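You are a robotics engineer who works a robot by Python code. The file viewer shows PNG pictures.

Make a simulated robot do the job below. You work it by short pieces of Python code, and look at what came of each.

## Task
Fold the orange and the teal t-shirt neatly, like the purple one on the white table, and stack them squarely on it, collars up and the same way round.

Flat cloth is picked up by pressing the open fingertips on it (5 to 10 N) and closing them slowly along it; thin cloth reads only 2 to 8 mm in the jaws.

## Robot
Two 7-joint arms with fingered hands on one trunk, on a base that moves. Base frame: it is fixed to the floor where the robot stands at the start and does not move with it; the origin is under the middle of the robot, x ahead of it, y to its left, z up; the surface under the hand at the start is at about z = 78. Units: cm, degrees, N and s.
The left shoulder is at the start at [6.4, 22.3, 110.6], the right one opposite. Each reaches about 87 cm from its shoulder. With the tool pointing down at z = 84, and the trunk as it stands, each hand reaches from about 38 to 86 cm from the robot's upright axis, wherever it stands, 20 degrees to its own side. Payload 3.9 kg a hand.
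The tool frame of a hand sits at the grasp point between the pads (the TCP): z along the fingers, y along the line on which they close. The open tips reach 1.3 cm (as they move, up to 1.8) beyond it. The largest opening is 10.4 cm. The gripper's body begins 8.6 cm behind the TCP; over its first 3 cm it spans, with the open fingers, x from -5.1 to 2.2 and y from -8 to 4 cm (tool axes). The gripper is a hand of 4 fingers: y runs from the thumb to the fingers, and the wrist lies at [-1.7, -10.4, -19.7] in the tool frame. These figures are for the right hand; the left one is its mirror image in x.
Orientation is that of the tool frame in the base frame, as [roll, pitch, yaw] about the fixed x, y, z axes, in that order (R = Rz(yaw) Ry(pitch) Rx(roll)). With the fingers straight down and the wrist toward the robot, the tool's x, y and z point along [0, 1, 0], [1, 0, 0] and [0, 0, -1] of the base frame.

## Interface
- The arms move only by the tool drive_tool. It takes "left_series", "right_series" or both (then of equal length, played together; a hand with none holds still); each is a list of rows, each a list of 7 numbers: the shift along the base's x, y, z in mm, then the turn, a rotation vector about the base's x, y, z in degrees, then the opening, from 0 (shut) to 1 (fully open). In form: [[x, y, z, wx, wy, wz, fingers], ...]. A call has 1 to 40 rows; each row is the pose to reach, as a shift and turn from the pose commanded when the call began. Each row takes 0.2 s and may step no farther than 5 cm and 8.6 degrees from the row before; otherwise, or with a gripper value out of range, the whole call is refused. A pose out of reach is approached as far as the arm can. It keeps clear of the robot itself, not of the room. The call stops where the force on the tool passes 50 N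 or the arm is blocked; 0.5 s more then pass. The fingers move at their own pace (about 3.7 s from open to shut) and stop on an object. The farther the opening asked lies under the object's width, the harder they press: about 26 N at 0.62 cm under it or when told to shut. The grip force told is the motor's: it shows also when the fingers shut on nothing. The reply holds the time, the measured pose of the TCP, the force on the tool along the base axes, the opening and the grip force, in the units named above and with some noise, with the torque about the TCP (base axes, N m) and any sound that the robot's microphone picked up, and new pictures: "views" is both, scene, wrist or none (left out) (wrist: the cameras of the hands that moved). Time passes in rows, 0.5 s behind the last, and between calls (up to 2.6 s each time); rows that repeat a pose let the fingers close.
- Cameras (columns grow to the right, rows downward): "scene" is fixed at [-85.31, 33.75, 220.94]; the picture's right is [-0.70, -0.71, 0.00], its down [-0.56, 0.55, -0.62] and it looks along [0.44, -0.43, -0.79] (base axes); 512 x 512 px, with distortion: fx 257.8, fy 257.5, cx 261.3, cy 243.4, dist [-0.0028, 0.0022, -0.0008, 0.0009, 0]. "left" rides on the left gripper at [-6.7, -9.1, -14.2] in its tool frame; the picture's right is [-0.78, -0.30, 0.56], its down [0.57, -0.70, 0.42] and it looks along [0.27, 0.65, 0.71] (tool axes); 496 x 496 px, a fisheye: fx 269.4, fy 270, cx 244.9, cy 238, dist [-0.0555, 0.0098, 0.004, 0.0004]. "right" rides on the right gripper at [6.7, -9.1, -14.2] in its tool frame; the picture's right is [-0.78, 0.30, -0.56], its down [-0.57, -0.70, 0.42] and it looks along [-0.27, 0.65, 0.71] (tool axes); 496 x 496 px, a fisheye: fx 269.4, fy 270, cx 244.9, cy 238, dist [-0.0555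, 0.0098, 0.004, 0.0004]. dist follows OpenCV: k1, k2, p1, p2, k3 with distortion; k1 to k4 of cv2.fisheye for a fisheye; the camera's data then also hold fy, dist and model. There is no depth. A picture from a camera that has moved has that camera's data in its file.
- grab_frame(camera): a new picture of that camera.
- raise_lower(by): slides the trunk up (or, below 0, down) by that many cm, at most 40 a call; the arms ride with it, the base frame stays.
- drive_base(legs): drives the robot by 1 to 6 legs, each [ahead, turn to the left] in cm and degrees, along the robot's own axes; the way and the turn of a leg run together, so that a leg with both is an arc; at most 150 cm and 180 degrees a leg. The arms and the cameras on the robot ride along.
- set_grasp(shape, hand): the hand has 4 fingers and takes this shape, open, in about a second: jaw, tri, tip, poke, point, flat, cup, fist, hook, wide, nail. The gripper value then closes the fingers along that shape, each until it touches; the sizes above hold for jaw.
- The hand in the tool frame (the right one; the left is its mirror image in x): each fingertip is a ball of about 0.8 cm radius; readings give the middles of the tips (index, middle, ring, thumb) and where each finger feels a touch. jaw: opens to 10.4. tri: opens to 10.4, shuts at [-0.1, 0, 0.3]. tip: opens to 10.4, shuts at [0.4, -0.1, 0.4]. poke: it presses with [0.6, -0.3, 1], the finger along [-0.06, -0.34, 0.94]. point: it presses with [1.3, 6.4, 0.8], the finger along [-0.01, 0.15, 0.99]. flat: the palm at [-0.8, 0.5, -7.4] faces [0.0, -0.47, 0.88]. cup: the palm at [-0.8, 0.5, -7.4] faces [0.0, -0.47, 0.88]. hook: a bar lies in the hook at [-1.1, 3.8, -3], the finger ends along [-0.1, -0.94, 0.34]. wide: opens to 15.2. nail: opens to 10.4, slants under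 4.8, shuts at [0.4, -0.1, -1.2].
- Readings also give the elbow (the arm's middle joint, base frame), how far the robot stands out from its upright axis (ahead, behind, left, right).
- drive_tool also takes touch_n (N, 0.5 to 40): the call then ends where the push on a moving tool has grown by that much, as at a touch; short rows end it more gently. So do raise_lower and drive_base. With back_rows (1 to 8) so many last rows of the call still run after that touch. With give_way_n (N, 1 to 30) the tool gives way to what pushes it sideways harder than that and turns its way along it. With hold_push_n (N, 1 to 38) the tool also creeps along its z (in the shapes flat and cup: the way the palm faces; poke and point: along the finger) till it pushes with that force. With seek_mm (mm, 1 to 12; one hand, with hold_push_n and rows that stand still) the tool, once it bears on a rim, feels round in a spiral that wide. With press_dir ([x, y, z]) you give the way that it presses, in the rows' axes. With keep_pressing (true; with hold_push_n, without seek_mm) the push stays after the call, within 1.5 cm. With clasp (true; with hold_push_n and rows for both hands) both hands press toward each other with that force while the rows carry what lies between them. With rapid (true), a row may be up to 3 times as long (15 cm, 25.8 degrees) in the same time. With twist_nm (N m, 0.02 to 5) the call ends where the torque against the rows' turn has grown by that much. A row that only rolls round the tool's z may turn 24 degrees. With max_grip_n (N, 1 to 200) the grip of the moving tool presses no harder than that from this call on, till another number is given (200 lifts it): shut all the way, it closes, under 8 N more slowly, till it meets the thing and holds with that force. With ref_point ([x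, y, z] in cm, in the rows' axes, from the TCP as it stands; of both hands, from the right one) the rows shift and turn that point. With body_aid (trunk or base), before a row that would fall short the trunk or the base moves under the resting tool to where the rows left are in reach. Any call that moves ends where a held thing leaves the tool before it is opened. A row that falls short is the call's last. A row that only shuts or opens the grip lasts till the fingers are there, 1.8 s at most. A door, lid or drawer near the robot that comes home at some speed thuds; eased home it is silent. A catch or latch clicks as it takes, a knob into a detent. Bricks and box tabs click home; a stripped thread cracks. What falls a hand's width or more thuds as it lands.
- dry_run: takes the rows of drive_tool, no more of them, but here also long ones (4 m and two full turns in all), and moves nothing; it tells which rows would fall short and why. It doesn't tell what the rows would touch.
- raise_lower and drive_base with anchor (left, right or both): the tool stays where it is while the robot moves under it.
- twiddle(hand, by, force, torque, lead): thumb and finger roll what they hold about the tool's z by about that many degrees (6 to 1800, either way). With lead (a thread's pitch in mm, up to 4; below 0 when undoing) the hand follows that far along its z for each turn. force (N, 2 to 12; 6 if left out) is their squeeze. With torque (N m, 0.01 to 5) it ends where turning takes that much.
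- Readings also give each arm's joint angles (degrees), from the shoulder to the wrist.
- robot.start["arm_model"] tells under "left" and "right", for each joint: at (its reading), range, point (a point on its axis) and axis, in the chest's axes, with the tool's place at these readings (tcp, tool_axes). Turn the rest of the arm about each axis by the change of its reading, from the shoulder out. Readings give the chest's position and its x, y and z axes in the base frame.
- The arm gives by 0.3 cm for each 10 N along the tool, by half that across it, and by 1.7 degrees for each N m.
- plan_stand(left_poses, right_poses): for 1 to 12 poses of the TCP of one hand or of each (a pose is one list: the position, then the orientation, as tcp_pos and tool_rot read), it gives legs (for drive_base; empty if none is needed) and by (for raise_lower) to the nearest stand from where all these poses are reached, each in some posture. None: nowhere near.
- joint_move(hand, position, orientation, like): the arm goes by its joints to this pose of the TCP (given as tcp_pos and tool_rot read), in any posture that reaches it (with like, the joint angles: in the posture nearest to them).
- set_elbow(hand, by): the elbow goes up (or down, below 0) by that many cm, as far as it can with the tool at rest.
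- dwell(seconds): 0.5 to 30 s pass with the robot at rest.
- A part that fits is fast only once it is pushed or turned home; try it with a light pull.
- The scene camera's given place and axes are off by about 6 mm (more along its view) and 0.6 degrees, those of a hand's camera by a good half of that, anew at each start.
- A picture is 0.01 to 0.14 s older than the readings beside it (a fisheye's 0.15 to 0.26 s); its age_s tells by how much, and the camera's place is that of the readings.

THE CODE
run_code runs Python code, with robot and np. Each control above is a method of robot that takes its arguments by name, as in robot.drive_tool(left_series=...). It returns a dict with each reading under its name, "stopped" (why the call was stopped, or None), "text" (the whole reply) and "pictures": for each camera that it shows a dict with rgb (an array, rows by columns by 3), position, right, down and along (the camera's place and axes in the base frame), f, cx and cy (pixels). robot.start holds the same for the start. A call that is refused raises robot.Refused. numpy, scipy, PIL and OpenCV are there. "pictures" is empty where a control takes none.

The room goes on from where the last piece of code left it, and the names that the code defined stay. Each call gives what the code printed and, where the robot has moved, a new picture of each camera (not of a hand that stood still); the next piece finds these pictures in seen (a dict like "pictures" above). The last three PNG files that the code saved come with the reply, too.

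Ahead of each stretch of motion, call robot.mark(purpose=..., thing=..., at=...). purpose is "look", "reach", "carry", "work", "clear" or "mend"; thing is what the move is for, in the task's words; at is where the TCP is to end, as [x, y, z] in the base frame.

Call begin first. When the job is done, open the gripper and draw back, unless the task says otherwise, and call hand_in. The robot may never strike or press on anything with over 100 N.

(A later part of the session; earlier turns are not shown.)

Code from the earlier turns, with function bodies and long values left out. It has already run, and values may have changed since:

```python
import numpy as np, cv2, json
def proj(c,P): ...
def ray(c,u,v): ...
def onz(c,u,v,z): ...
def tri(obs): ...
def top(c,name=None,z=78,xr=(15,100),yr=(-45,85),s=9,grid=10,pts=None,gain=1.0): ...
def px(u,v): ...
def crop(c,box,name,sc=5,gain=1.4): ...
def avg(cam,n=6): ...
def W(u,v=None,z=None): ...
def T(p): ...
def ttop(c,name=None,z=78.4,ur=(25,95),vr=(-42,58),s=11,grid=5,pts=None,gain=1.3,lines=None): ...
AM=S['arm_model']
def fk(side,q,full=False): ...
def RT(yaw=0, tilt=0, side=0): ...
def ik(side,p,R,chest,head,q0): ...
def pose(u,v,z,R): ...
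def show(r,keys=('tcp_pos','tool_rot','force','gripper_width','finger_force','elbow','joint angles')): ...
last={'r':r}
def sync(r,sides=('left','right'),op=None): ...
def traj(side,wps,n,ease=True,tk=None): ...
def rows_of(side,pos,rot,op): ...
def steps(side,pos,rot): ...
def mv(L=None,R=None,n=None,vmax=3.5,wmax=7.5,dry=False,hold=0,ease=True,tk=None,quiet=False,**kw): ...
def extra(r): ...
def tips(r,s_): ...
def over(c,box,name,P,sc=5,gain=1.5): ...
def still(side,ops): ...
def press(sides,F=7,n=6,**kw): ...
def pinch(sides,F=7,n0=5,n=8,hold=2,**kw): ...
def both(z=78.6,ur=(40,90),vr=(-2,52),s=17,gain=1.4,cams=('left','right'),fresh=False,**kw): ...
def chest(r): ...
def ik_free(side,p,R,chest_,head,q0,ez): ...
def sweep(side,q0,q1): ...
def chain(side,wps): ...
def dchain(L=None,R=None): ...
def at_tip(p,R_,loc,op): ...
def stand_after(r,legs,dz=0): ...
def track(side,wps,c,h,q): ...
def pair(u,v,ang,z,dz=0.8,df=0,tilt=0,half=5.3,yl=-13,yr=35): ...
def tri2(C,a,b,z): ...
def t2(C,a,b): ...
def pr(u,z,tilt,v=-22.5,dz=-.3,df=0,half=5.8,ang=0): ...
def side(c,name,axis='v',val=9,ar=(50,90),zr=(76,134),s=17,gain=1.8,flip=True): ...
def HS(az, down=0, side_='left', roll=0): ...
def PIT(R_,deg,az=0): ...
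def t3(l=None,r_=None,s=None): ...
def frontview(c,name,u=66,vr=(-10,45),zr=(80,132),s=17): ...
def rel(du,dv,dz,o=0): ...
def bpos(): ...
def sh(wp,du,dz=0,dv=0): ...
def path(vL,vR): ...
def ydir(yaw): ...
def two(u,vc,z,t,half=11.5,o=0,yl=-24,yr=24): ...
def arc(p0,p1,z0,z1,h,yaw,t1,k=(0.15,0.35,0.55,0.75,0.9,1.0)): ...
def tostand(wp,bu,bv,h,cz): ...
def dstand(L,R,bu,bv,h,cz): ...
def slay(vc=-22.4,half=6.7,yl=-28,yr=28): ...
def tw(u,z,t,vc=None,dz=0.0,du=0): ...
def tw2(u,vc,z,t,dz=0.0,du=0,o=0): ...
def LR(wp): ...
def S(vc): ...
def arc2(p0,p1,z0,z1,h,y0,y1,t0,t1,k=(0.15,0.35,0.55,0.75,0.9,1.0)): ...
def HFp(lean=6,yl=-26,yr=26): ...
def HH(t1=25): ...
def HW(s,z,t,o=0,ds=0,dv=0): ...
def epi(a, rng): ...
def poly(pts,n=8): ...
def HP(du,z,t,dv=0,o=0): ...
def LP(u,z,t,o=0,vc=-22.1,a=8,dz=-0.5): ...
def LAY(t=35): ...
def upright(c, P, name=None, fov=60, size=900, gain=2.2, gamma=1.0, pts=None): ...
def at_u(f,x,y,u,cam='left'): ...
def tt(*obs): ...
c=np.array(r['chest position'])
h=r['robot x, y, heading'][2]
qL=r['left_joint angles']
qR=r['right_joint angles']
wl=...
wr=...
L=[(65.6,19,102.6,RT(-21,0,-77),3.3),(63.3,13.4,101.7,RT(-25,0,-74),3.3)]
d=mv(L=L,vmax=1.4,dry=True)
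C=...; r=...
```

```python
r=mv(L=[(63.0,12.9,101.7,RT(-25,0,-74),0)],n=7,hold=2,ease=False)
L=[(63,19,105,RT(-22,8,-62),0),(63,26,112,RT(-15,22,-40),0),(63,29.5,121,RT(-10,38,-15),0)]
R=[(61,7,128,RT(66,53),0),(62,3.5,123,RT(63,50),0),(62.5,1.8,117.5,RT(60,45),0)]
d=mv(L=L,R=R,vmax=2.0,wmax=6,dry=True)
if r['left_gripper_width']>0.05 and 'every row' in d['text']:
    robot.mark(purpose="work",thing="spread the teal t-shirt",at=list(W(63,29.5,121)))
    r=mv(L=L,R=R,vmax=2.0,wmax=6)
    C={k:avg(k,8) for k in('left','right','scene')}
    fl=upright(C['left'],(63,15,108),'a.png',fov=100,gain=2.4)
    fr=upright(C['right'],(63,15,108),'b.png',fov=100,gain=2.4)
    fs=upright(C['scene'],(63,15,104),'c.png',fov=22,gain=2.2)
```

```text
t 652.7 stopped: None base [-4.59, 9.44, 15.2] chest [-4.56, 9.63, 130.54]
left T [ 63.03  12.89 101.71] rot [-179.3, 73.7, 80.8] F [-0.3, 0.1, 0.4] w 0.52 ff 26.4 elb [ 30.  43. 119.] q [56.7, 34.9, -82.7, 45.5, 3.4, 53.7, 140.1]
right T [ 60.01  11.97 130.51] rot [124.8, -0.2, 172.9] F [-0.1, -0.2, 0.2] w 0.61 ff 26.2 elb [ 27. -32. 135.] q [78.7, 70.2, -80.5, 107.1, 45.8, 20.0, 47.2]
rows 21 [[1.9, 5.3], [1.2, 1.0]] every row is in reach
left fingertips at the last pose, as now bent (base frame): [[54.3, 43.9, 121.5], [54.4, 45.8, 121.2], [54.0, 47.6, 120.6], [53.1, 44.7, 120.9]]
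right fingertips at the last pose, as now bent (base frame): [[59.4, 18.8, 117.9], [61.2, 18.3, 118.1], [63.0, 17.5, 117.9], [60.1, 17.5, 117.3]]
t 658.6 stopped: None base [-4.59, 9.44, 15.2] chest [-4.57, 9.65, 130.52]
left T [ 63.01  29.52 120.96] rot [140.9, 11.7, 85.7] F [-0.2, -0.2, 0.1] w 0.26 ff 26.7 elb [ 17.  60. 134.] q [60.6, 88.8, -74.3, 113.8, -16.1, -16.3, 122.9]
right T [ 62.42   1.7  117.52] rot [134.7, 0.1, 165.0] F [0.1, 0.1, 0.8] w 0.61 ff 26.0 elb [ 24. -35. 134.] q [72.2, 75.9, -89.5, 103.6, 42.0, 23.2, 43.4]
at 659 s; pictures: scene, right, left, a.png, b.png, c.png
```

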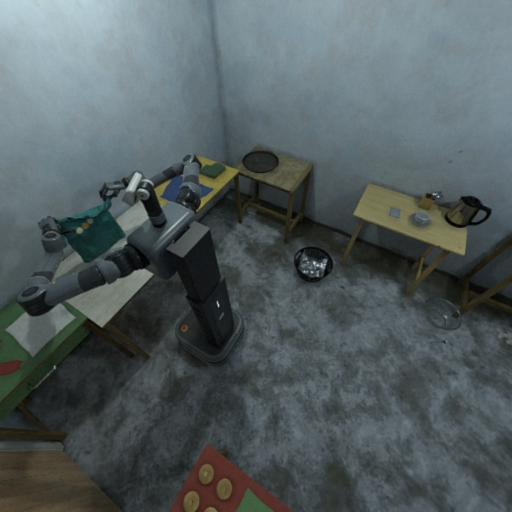

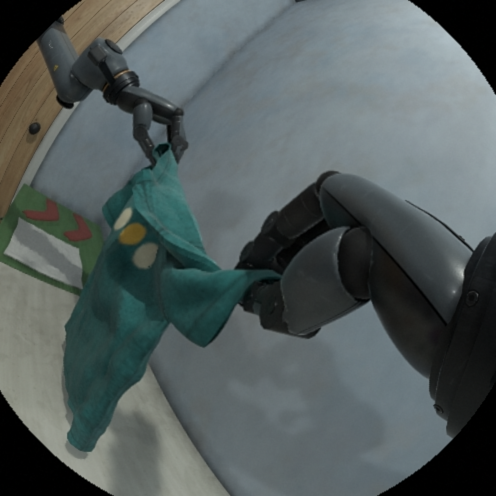

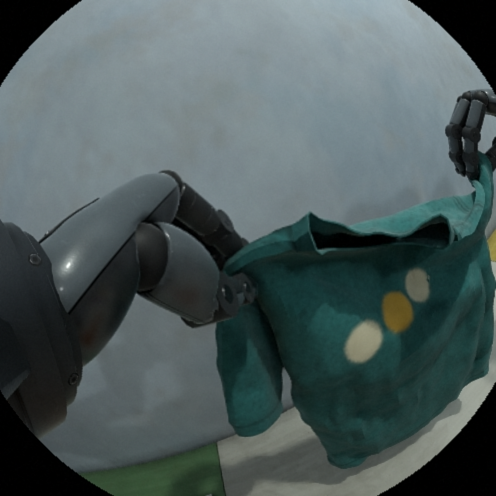

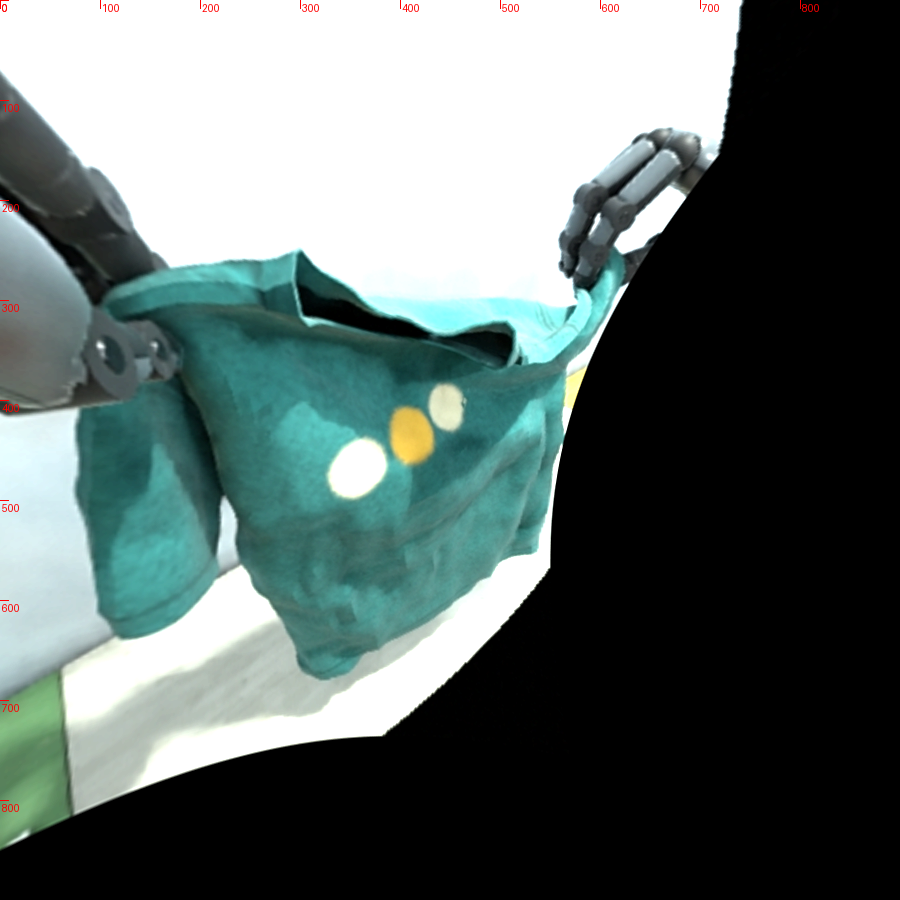

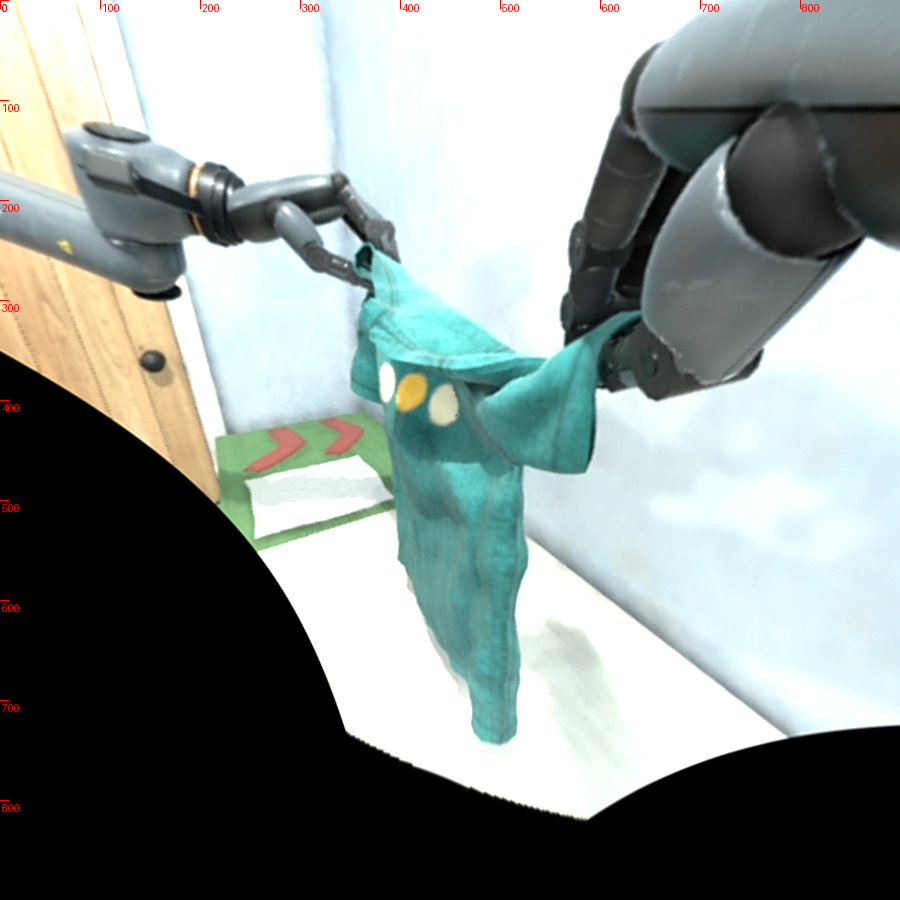

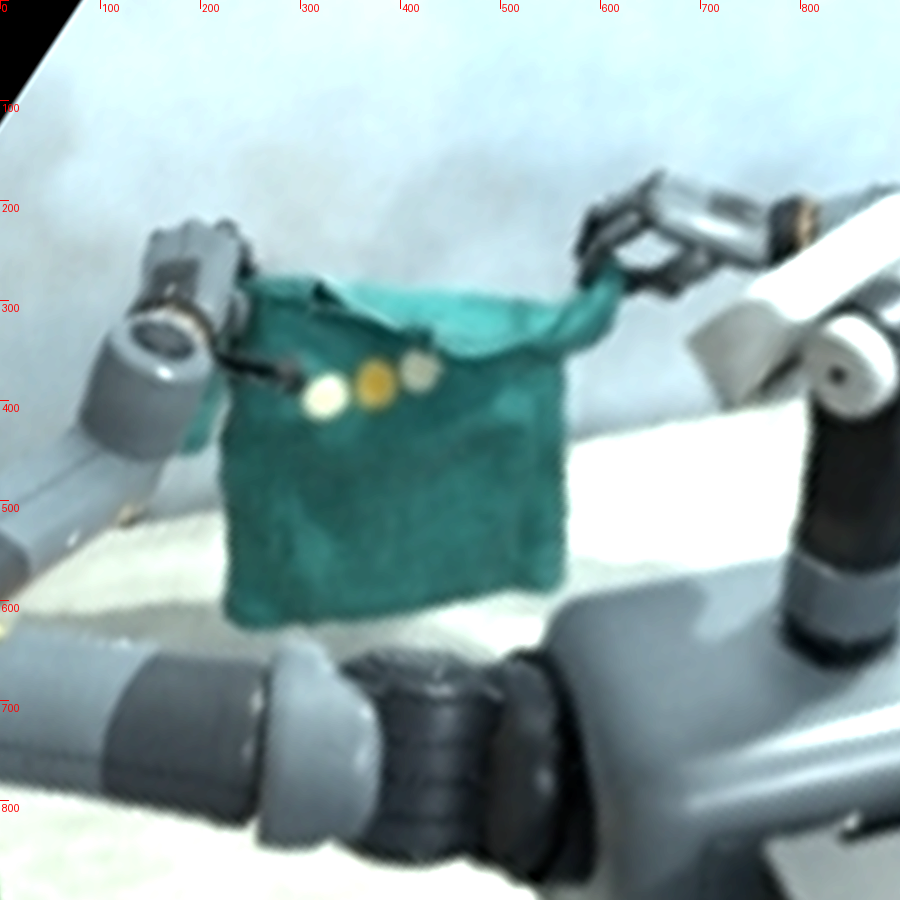

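```python
C={k:avg(k,8) for k in('left','right','scene')}
fl=upright(C['left'],(63,15,100),'a.png',fov=75,gain=2.6)
fr=upright(C['right'],(63,15,102),'b.png',fov=75,gain=2.4)
fs=upright(C['scene'],(63,15,104),'c.png',fov=16,gain=2.2)
```

```text
at 659 s; pictures: a.png, b.png, c.png
```

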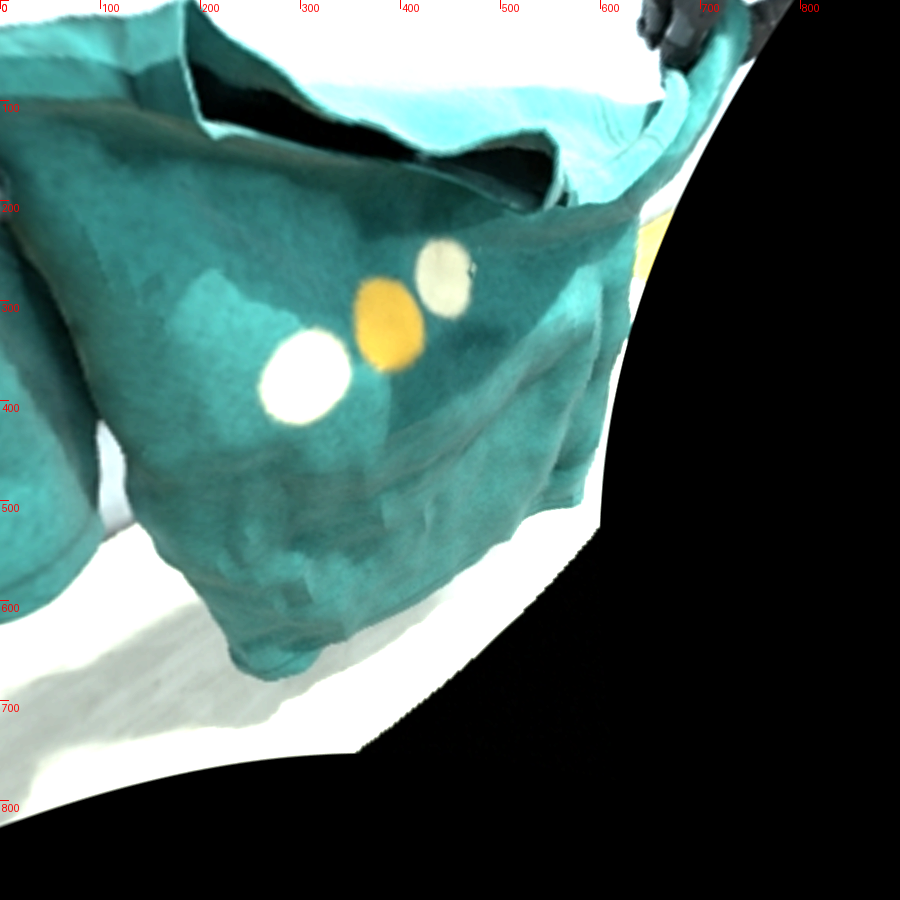

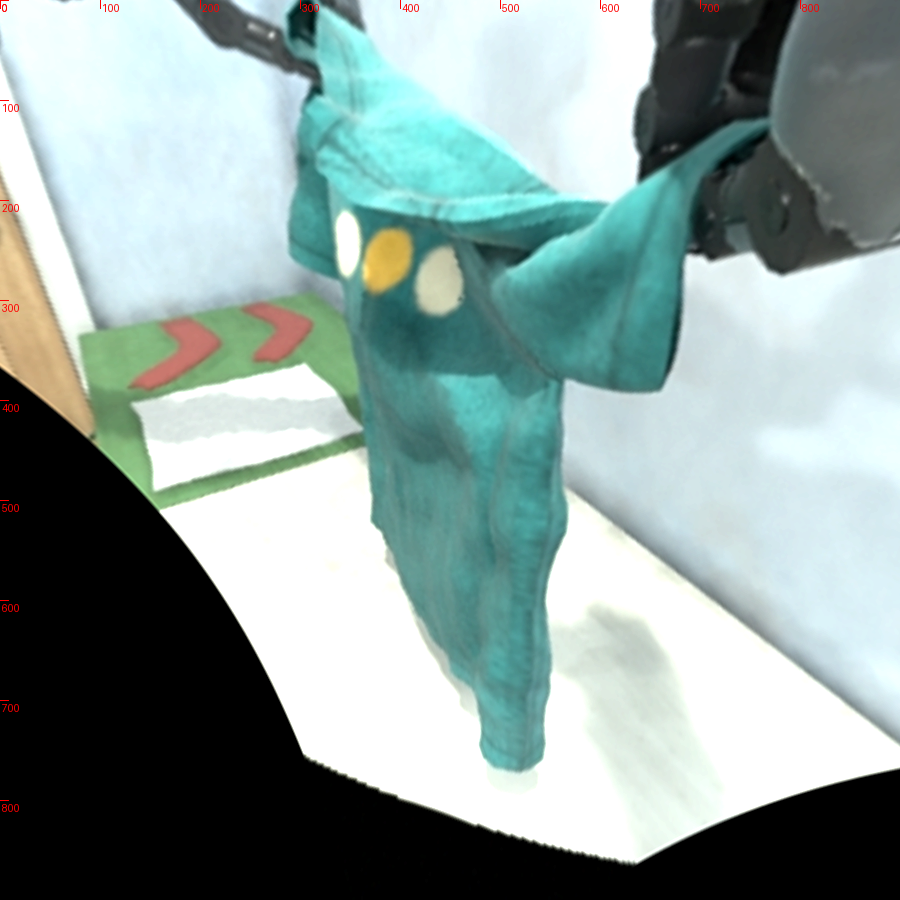

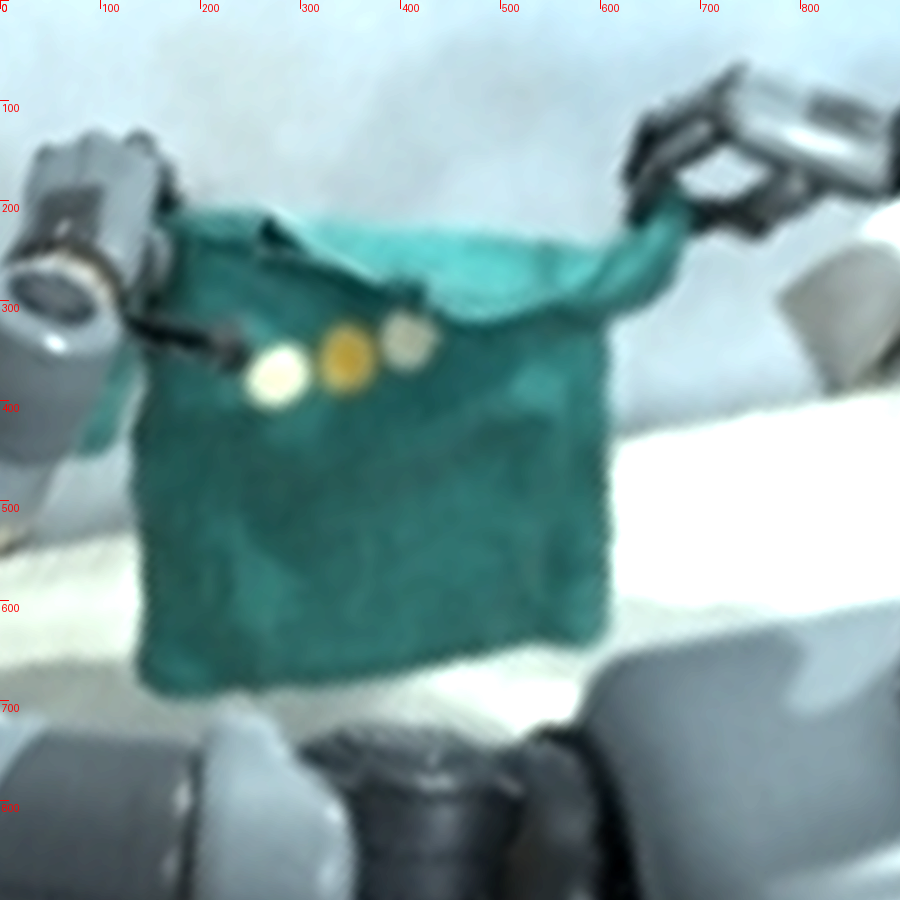

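```python
print('hemL',t3(l=fl(255,675),s=fs(165,692)), t3(l=fl(275,680),r_=fr(374,520)))
print('hemR',t3(l=fl(580,502),r_=fr(505,770),s=fs(595,642)))
print('dot L',t3(l=fl(305,376),r_=fr(347,243),s=fs(278,376)))
print('dot M',t3(l=fl(389,325),r_=fr(387,261),s=fs(347,358)))
print('dot R',t3(l=fl(444,278),r_=fr(439,281),s=fs(409,340)))
print('tip L',t3(l=fl(188,0),s=fs(268,220)))
print('tip R',t3(l=fl(553,135),s=fs(418,285)))
print('armhole R top',t3(r_=fr(440,208),s=fs(520,312)))
print('cuff bottom R',t3(r_=fr(662,390),s=fs(668,285)))
```

```text
hemL (array([64.8, 31.6, 87.4]), np.float64(4.6)) (array([64. , 30.1, 85.2]), np.float64(1.1))
hemR (array([60.1,  4.9, 88.2]), np.float64(7.8))
dot L (array([ 61.6,  24.2, 112.3]), np.float64(9.0))
dot M (array([ 62.1,  20.1, 112.2]), np.float64(8.6))
dot R (array([ 63.1,  16.3, 112.1]), np.float64(7.0))
tip L (array([ 59.1,  25.3, 124.6]), np.float64(12.3))
tip R (array([ 55.,  19., 122.]), np.float64(3.1))
armhole R top (array([ 60.3,  11.8, 115.8]), np.float64(4.6))
cuff bottom R (array([ 63.6,   1.9, 112.2]), np.float64(4.8))
at 659 s; pictures: none, as the robot has not moved
```

```python
vL,vR=29.0,1.1
L=[(70.5,vL,121,RT(-8,38,-12),0)];R=[(71.5,vR,116.2,RT(58,45),0)]
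d=mv(L=L,R=R,vmax=1.2,dry=True)
Lp=[(69,vL,112.5,RT(-8,38,-10),0),(60,vL,104,RT(-8,35,-8),0),(50,vL,94.3,RT(-6,30,-4),0),(44.5,vL,88.8,RT(-5,27,0),0)]
Rp=[(69.5,vR,107.7,RT(58,42),0),(60.5,vR,99.2,RT(58,35),0),(50.5,vR,89.5,RT(58,27),0),(45.2,vR,84.3,RT(58,22),0)]
print(dstand(Lp+[(37,vL,81,RT(-5,20,0),0)],Rp+[(42,vR,80.5,RT(58,18),0)],-2,10.3,0.3,123))
if 'every row' in d['text']:
    robot.mark(purpose="work",thing="lay the teal t-shirt flat",at=list(W(37,vL,81)))
    r=mv(L=L,R=R,vmax=1.2,quiet=True)
    r=robot.raise_lower(by=-7.5);last['r']=r;sync(r);show(r)
    d=mv(L=Lp,R=Rp,vmax=2.0,dry=True)
    if 'every row' in d['text']:
        r=mv(L=Lp,R=Rp,vmax=2.0)
        C={k:avg(k,6) for k in('left','right','scene')}
        fl=upright(C['left'],(48,15,83),'a.png',fov=100,gain=2.0)
        fr=upright(C['right'],(48,15,83),'b.png',fov=100,gain=2.0)
        ttop(C['scene'],'c.png',z=78.8,ur=(28,85),vr=(-15,50),s=14,gain=1.6)
```

```text
rows 10 [[1.0, 0.6], [1.2, 0.3]] every row is in reach
left fingertips at the last pose, as now bent (base frame): [[61.7, 45.4, 121.4], [61.7, 47.3, 121.2], [61.1, 49.1, 120.7], [60.5, 46.1, 120.9]]
right fingertips at the last pose, as now bent (base frame): [[68.3, 20.4, 116.6], [70.1, 19.9, 116.8], [71.8, 19.0, 116.6], [69.0, 19.2, 116.1]]
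['every row is in reach']
t 663.4 stopped: None base [-4.59, 9.44, 15.2] chest [-4.61, 9.65, 123.08]
left T [ 70.45  28.94 113.52] rot [141.4, 9.4, 89.6] F [-0.1, -0.1, 0.2] w 0.26 ff 26.2 elb [ 23.  56. 127.] q [73.6, 77.0, -85.3, 100.0, -7.1, -18.8, 116.1]
right T [ 71.47   0.96 108.79] rot [134.8, 0.1, 162.7] F [-0.3, -0.1, 0.2] w 0.61 ff 25.9 elb [ 30. -29. 125.] q [78.0, 60.7, -97.1, 77.7, 40.3, 31.9, 51.5]
rows 40 [[2.0, 0.9], [1.9, 1.0]] every row is in reach
left fingertips at the last pose, as now bent (base frame): [[36.8, 38.9, 88.9], [36.4, 40.8, 89.0], [35.5, 42.5, 88.9], [35.4, 39.5, 88.7]]
right fingertips at the last pose, as now bent (base frame): [[42.9, 13.9, 84.3], [44.7, 13.4, 84.4], [46.4, 12.5, 84.4], [43.5, 12.5, 84.2]]
t 672.3 stopped: None base [-4.59, 9.44, 15.2] chest [-4.59, 9.64, 123.18]
left T [44.51 29.02 88.75] rot [153.1, -0.1, 99.6] F [0.0, -0.1, 0.2] w 0.26 ff 26.0 elb [ 16.  60. 119.] q [40.8, 80.4, -96.3, 129.3, -36.9, -59.0, 120.0]
right T [45.2   1.16 84.27] rot [158.0, 0.0, 162.9] F [0.1, 0.2, 0.6] w 0.58 ff 26.1 elb [ 15. -37. 113.] q [24.3, 70.1, -67.7, 118.8, 27.7, -5.5, 24.1]
at 673 s; pictures: scene, right, left, a.png, b.png, c.png
```

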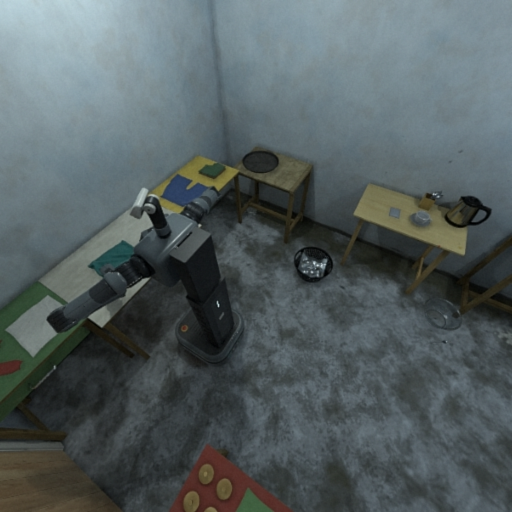

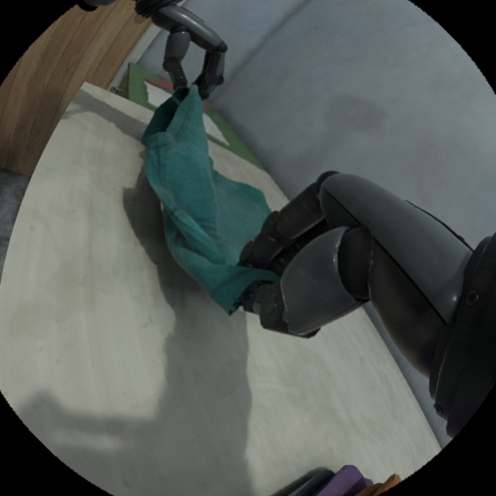

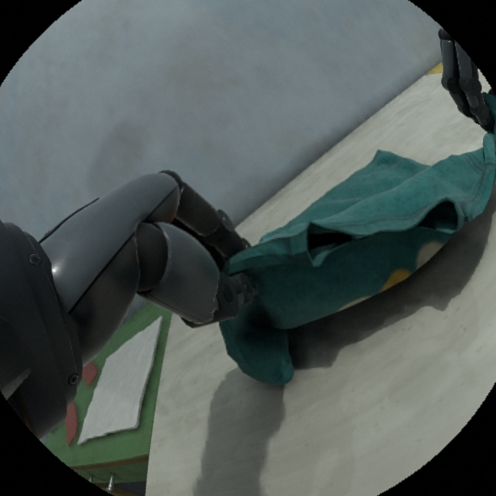

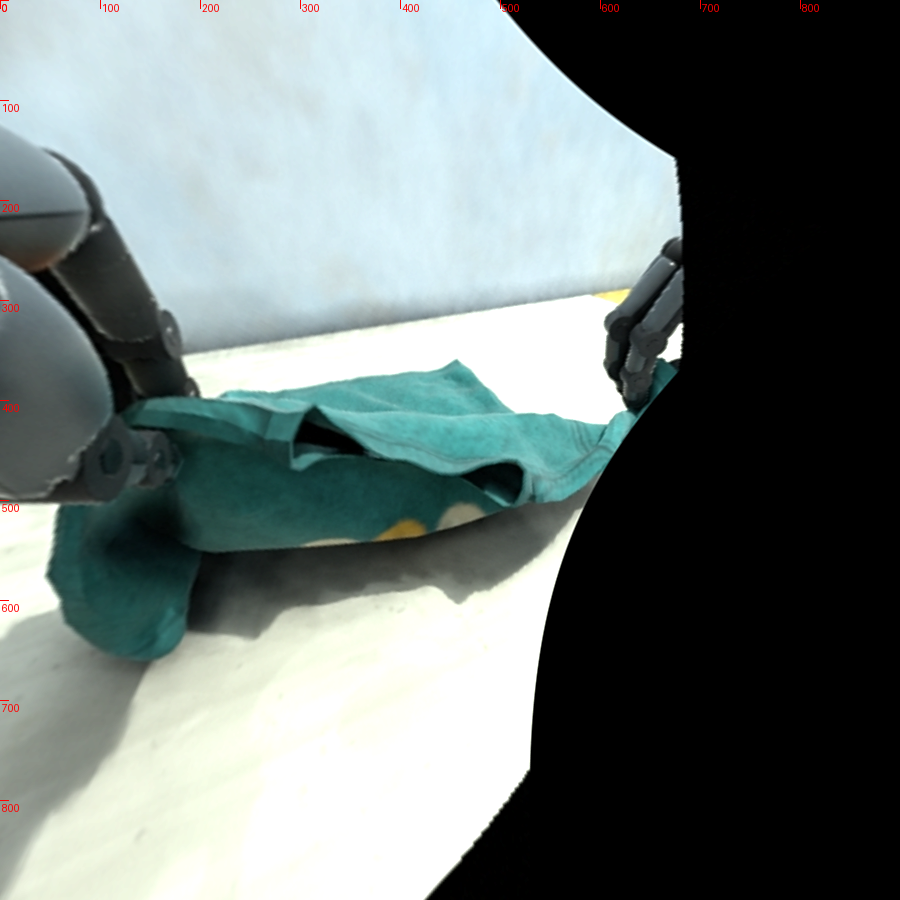

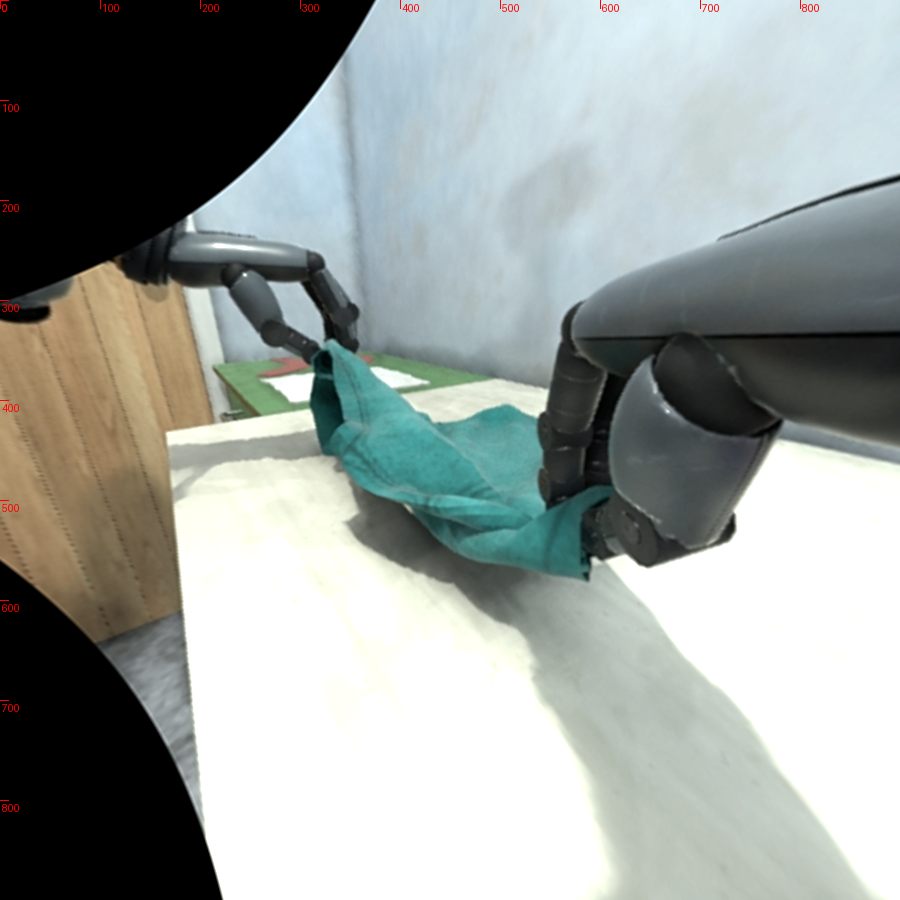

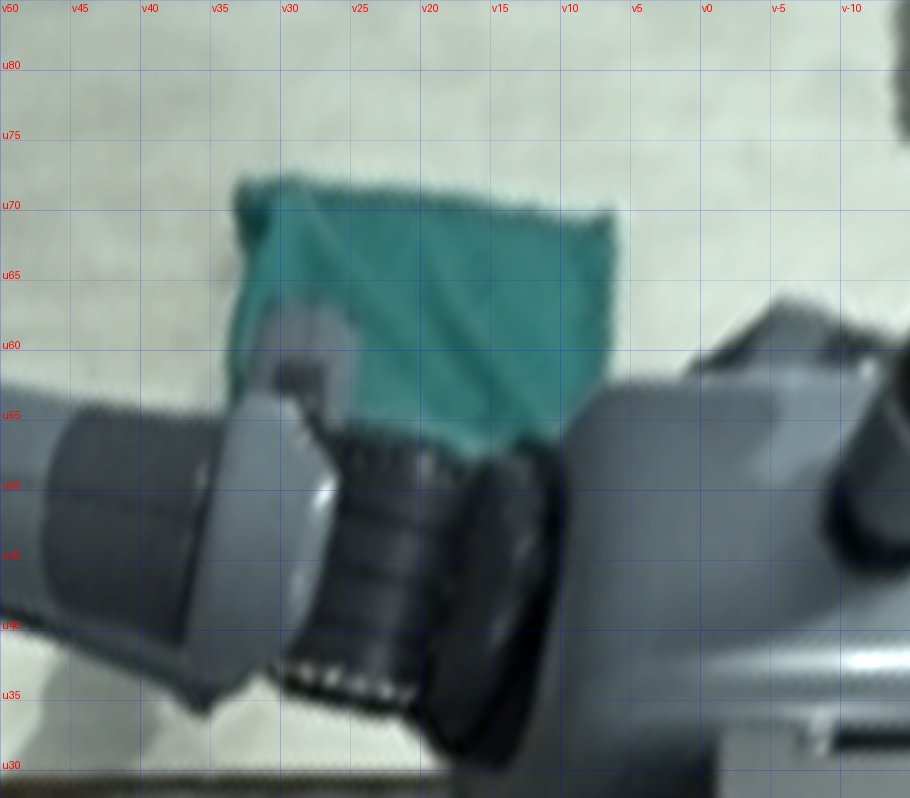

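```python
for xy in [(150,660),(110,650),(185,630),(70,620),(200,555)]: print(xy,np.round(T(onz(C['left'],*fl(*xy),78.6)),1))
print(t3(l=fl(150,655),r_=fr(330,455)),t3(l=fl(50,575),r_=fr(311,400)),t3(l=fl(520,480),r_=fr(345,470)))
f2=upright(C['left'],(46,31,82),'a.png',fov=50,gain=3.0)
f3=upright(C['right'],(45,28,84),'b.png',fov=35,gain=2.4)
ttop(C['left'],'c.png',z=78.8,ur=(35,80),vr=(-5,45),s=18,gain=2)
print(np.round(T(C['left']['position']),1))
```

```text
(150, 660) [43.8 32.9 78.6]
(110, 650) [45.2 34.7 78.6]
(185, 630) [44.8 31.5 78.6]
(70, 620) [48.  37.  78.6]
(200, 555) [49.9 31.1 78.6]
(array([44.5, 33.4, 77.4]), np.float64(3.0)) (array([43.6, 33.6, 84.4]), np.float64(8.5)) (array([40.2, 14.3, 84.7]), np.float64(11.9))
[29.4 23.6 97.3]
at 673 s; pictures: a.png, b.png, c.png
```

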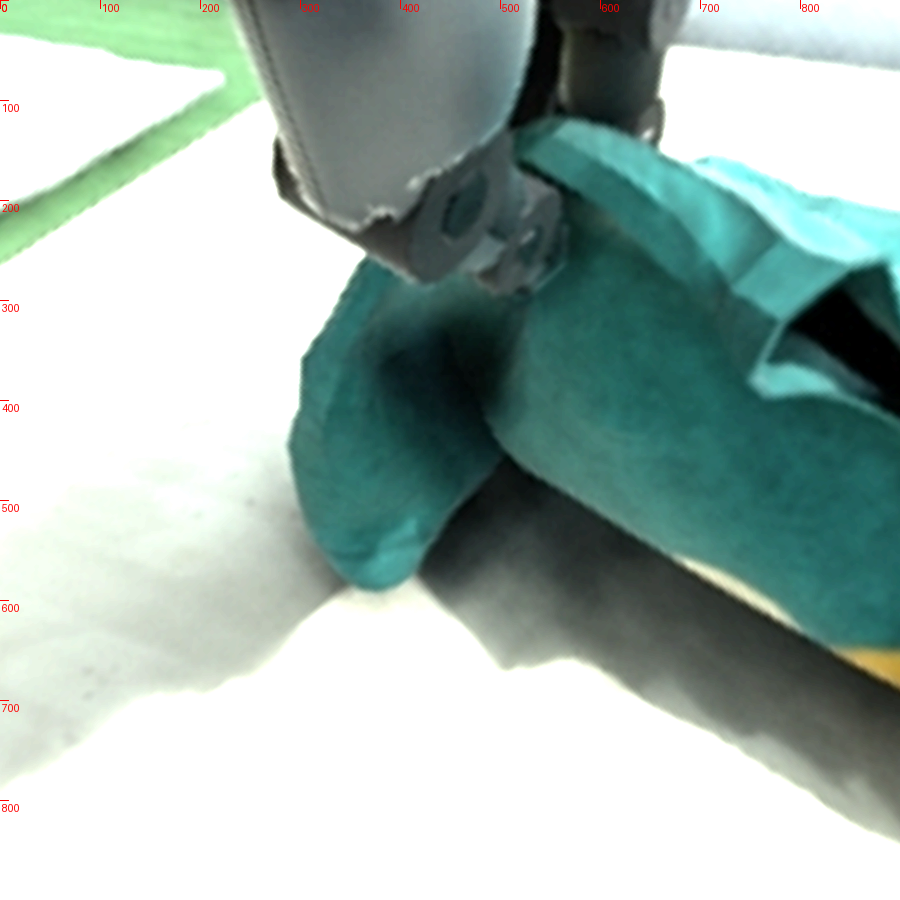

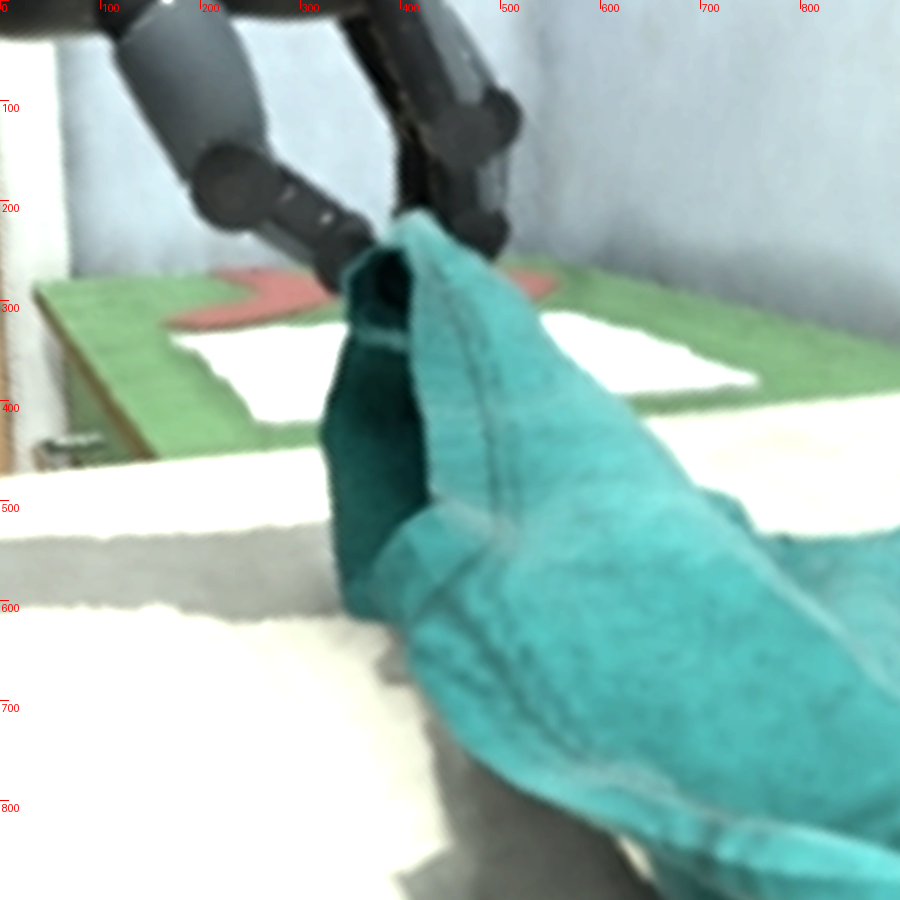

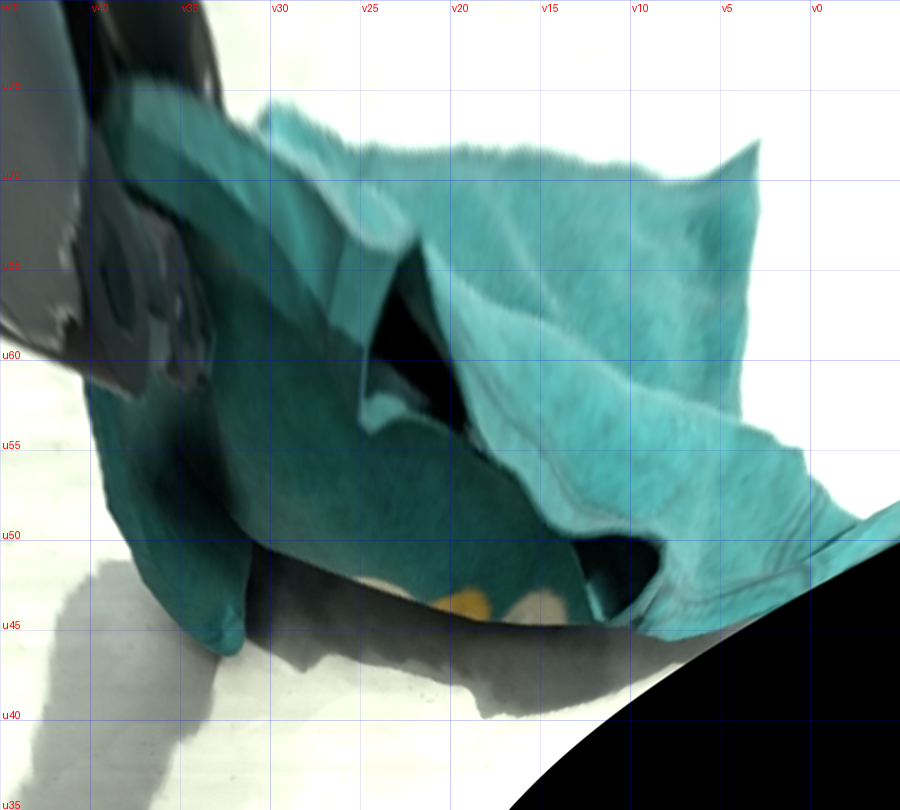

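```python
L=[(42.3,27.2,86,RT(-5,24,12),0),(39.5,26.3,82.8,RT(-5,20,14),0),(37.8,27.5,81.4,RT(-5,18,8),0),(36.8,28.8,81.0,RT(-5,16,3),0)]
R=[(44.2,-0.4,83.2,RT(58,20),0),(42.8,-1.2,81.8,RT(58,18),0),(42,-0.2,80.9,RT(58,16),0),(41.6,1.0,80.5,RT(58,15),0)]
d=mv(L=L,R=R,vmax=1.1,dry=True)
if 'every row' in d['text']:
    r=mv(L=L,R=R,vmax=1.1)
    C={k:avg(k,6) for k in('left','right','scene')}
    ttop(C['left'],'a.png',z=79,ur=(28,78),vr=(-5,45),s=18,gain=2)
    ttop(C['right'],'b.png',z=79,ur=(28,78),vr=(-5,45),s=18,gain=2)
    ttop(C['scene'],'c.png',z=78.8,ur=(28,85),vr=(-15,50),s=14,gain=1.6)
```

```text
rows 22 [[1.1, 2.4], [0.5, 0.5]] every row is in reach
left fingertips at the last pose, as now bent (base frame): [[29.4, 36.8, 80.8], [29.0, 38.6, 81.0], [28.1, 40.4, 81.2], [28.0, 37.3, 80.9]]
right fingertips at the last pose, as now bent (base frame): [[39.4, 12.9, 80.4], [41.3, 12.4, 80.4], [43.0, 11.5, 80.5], [40.1, 11.5, 80.5]]
t 677.8 stopped: None base [-4.59, 9.44, 15.2] chest [-4.59, 9.64, 122.97]
left T [36.84 28.81 81.01] rot [163.7, -2.8, 100.8] F [0.1, -0.3, 0.3] w 0.26 ff 26.5 elb [ 16.  59. 116.] q [36.4, 74.7, -104.1, 128.6, -35.0, -65.2, 116.7]
right T [41.6   1.04 80.46] rot [165.0, 0.0, 162.8] F [0.2, 0.1, 0.5] w 0.58 ff 25.8 elb [ 14. -37. 111.] q [20.5, 68.2, -68.4, 120.4, 23.9, -13.5, 24.1]
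at 678 s; pictures: scene, right, left, a.png, b.png, c.png
```

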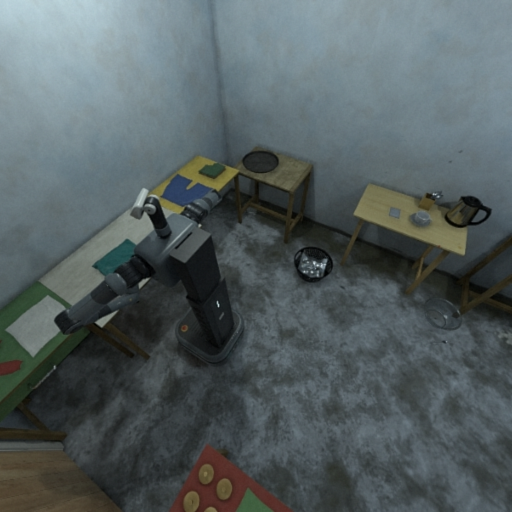

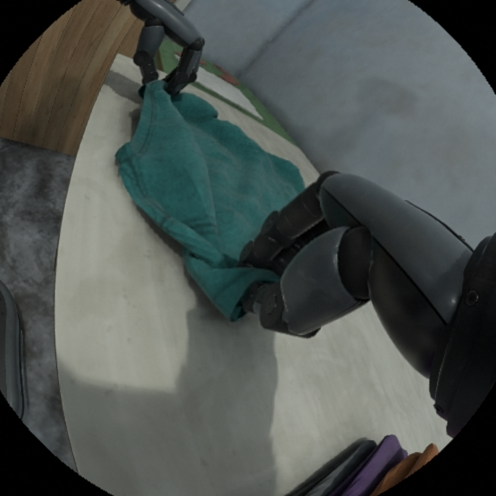

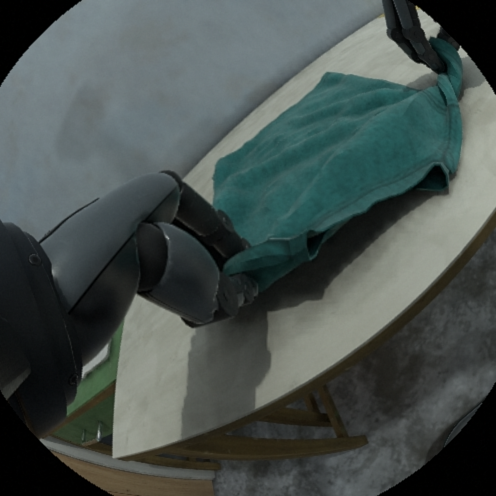

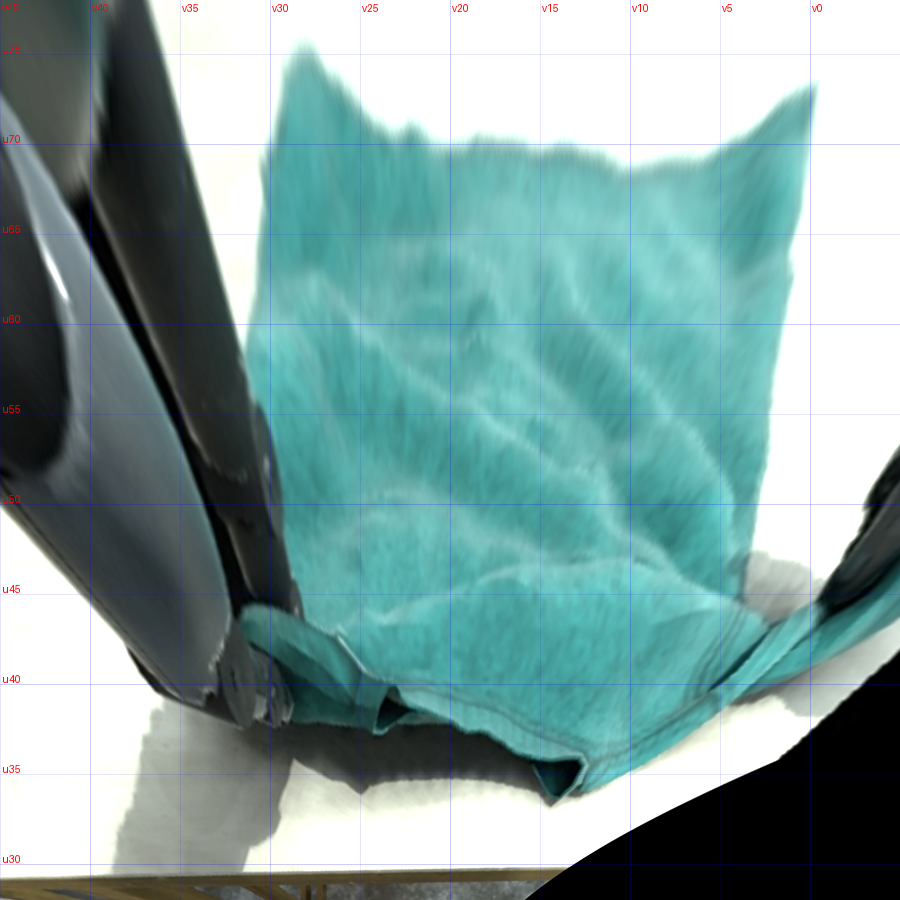

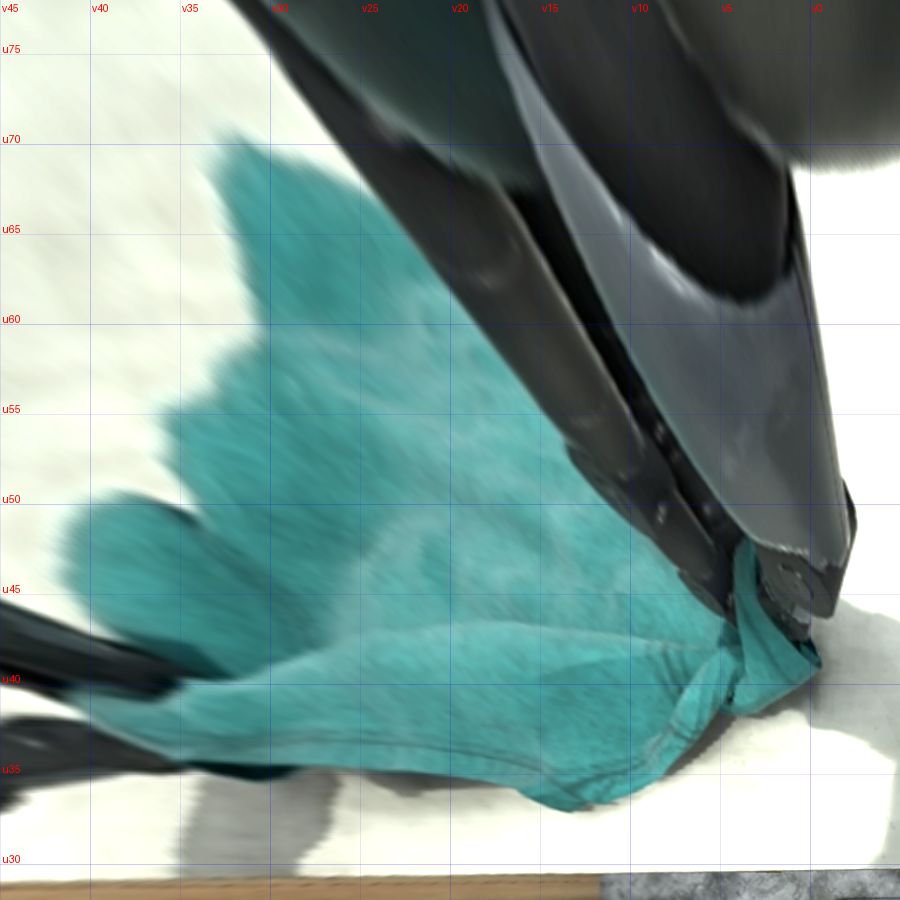

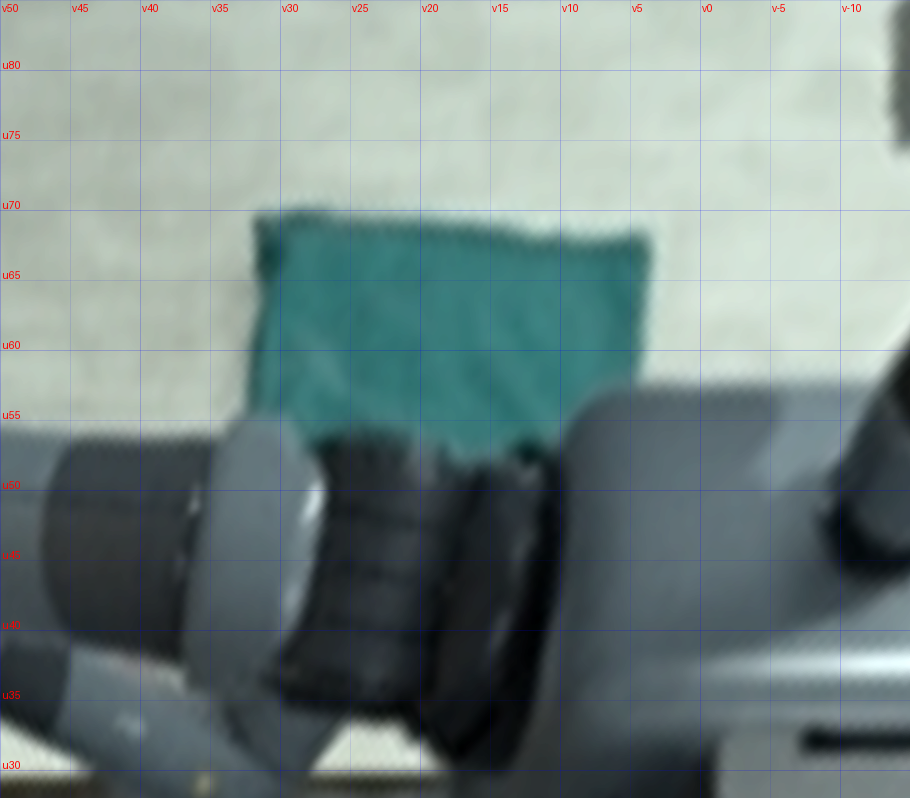

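```python
f2=upright(C['right'],(41,4,80),'a.png',fov=50,gain=2.6)
f3=upright(C['left'],(41,4,80),'b.png',fov=30,gain=2.6)
print(np.round(T(C['right']['position']),1),np.round(T(C['left']['position']),1))
```

```text
[29.3 -6.  91.9] [23.6 22.5 91.7]
at 678 s; pictures: a.png, b.png
```

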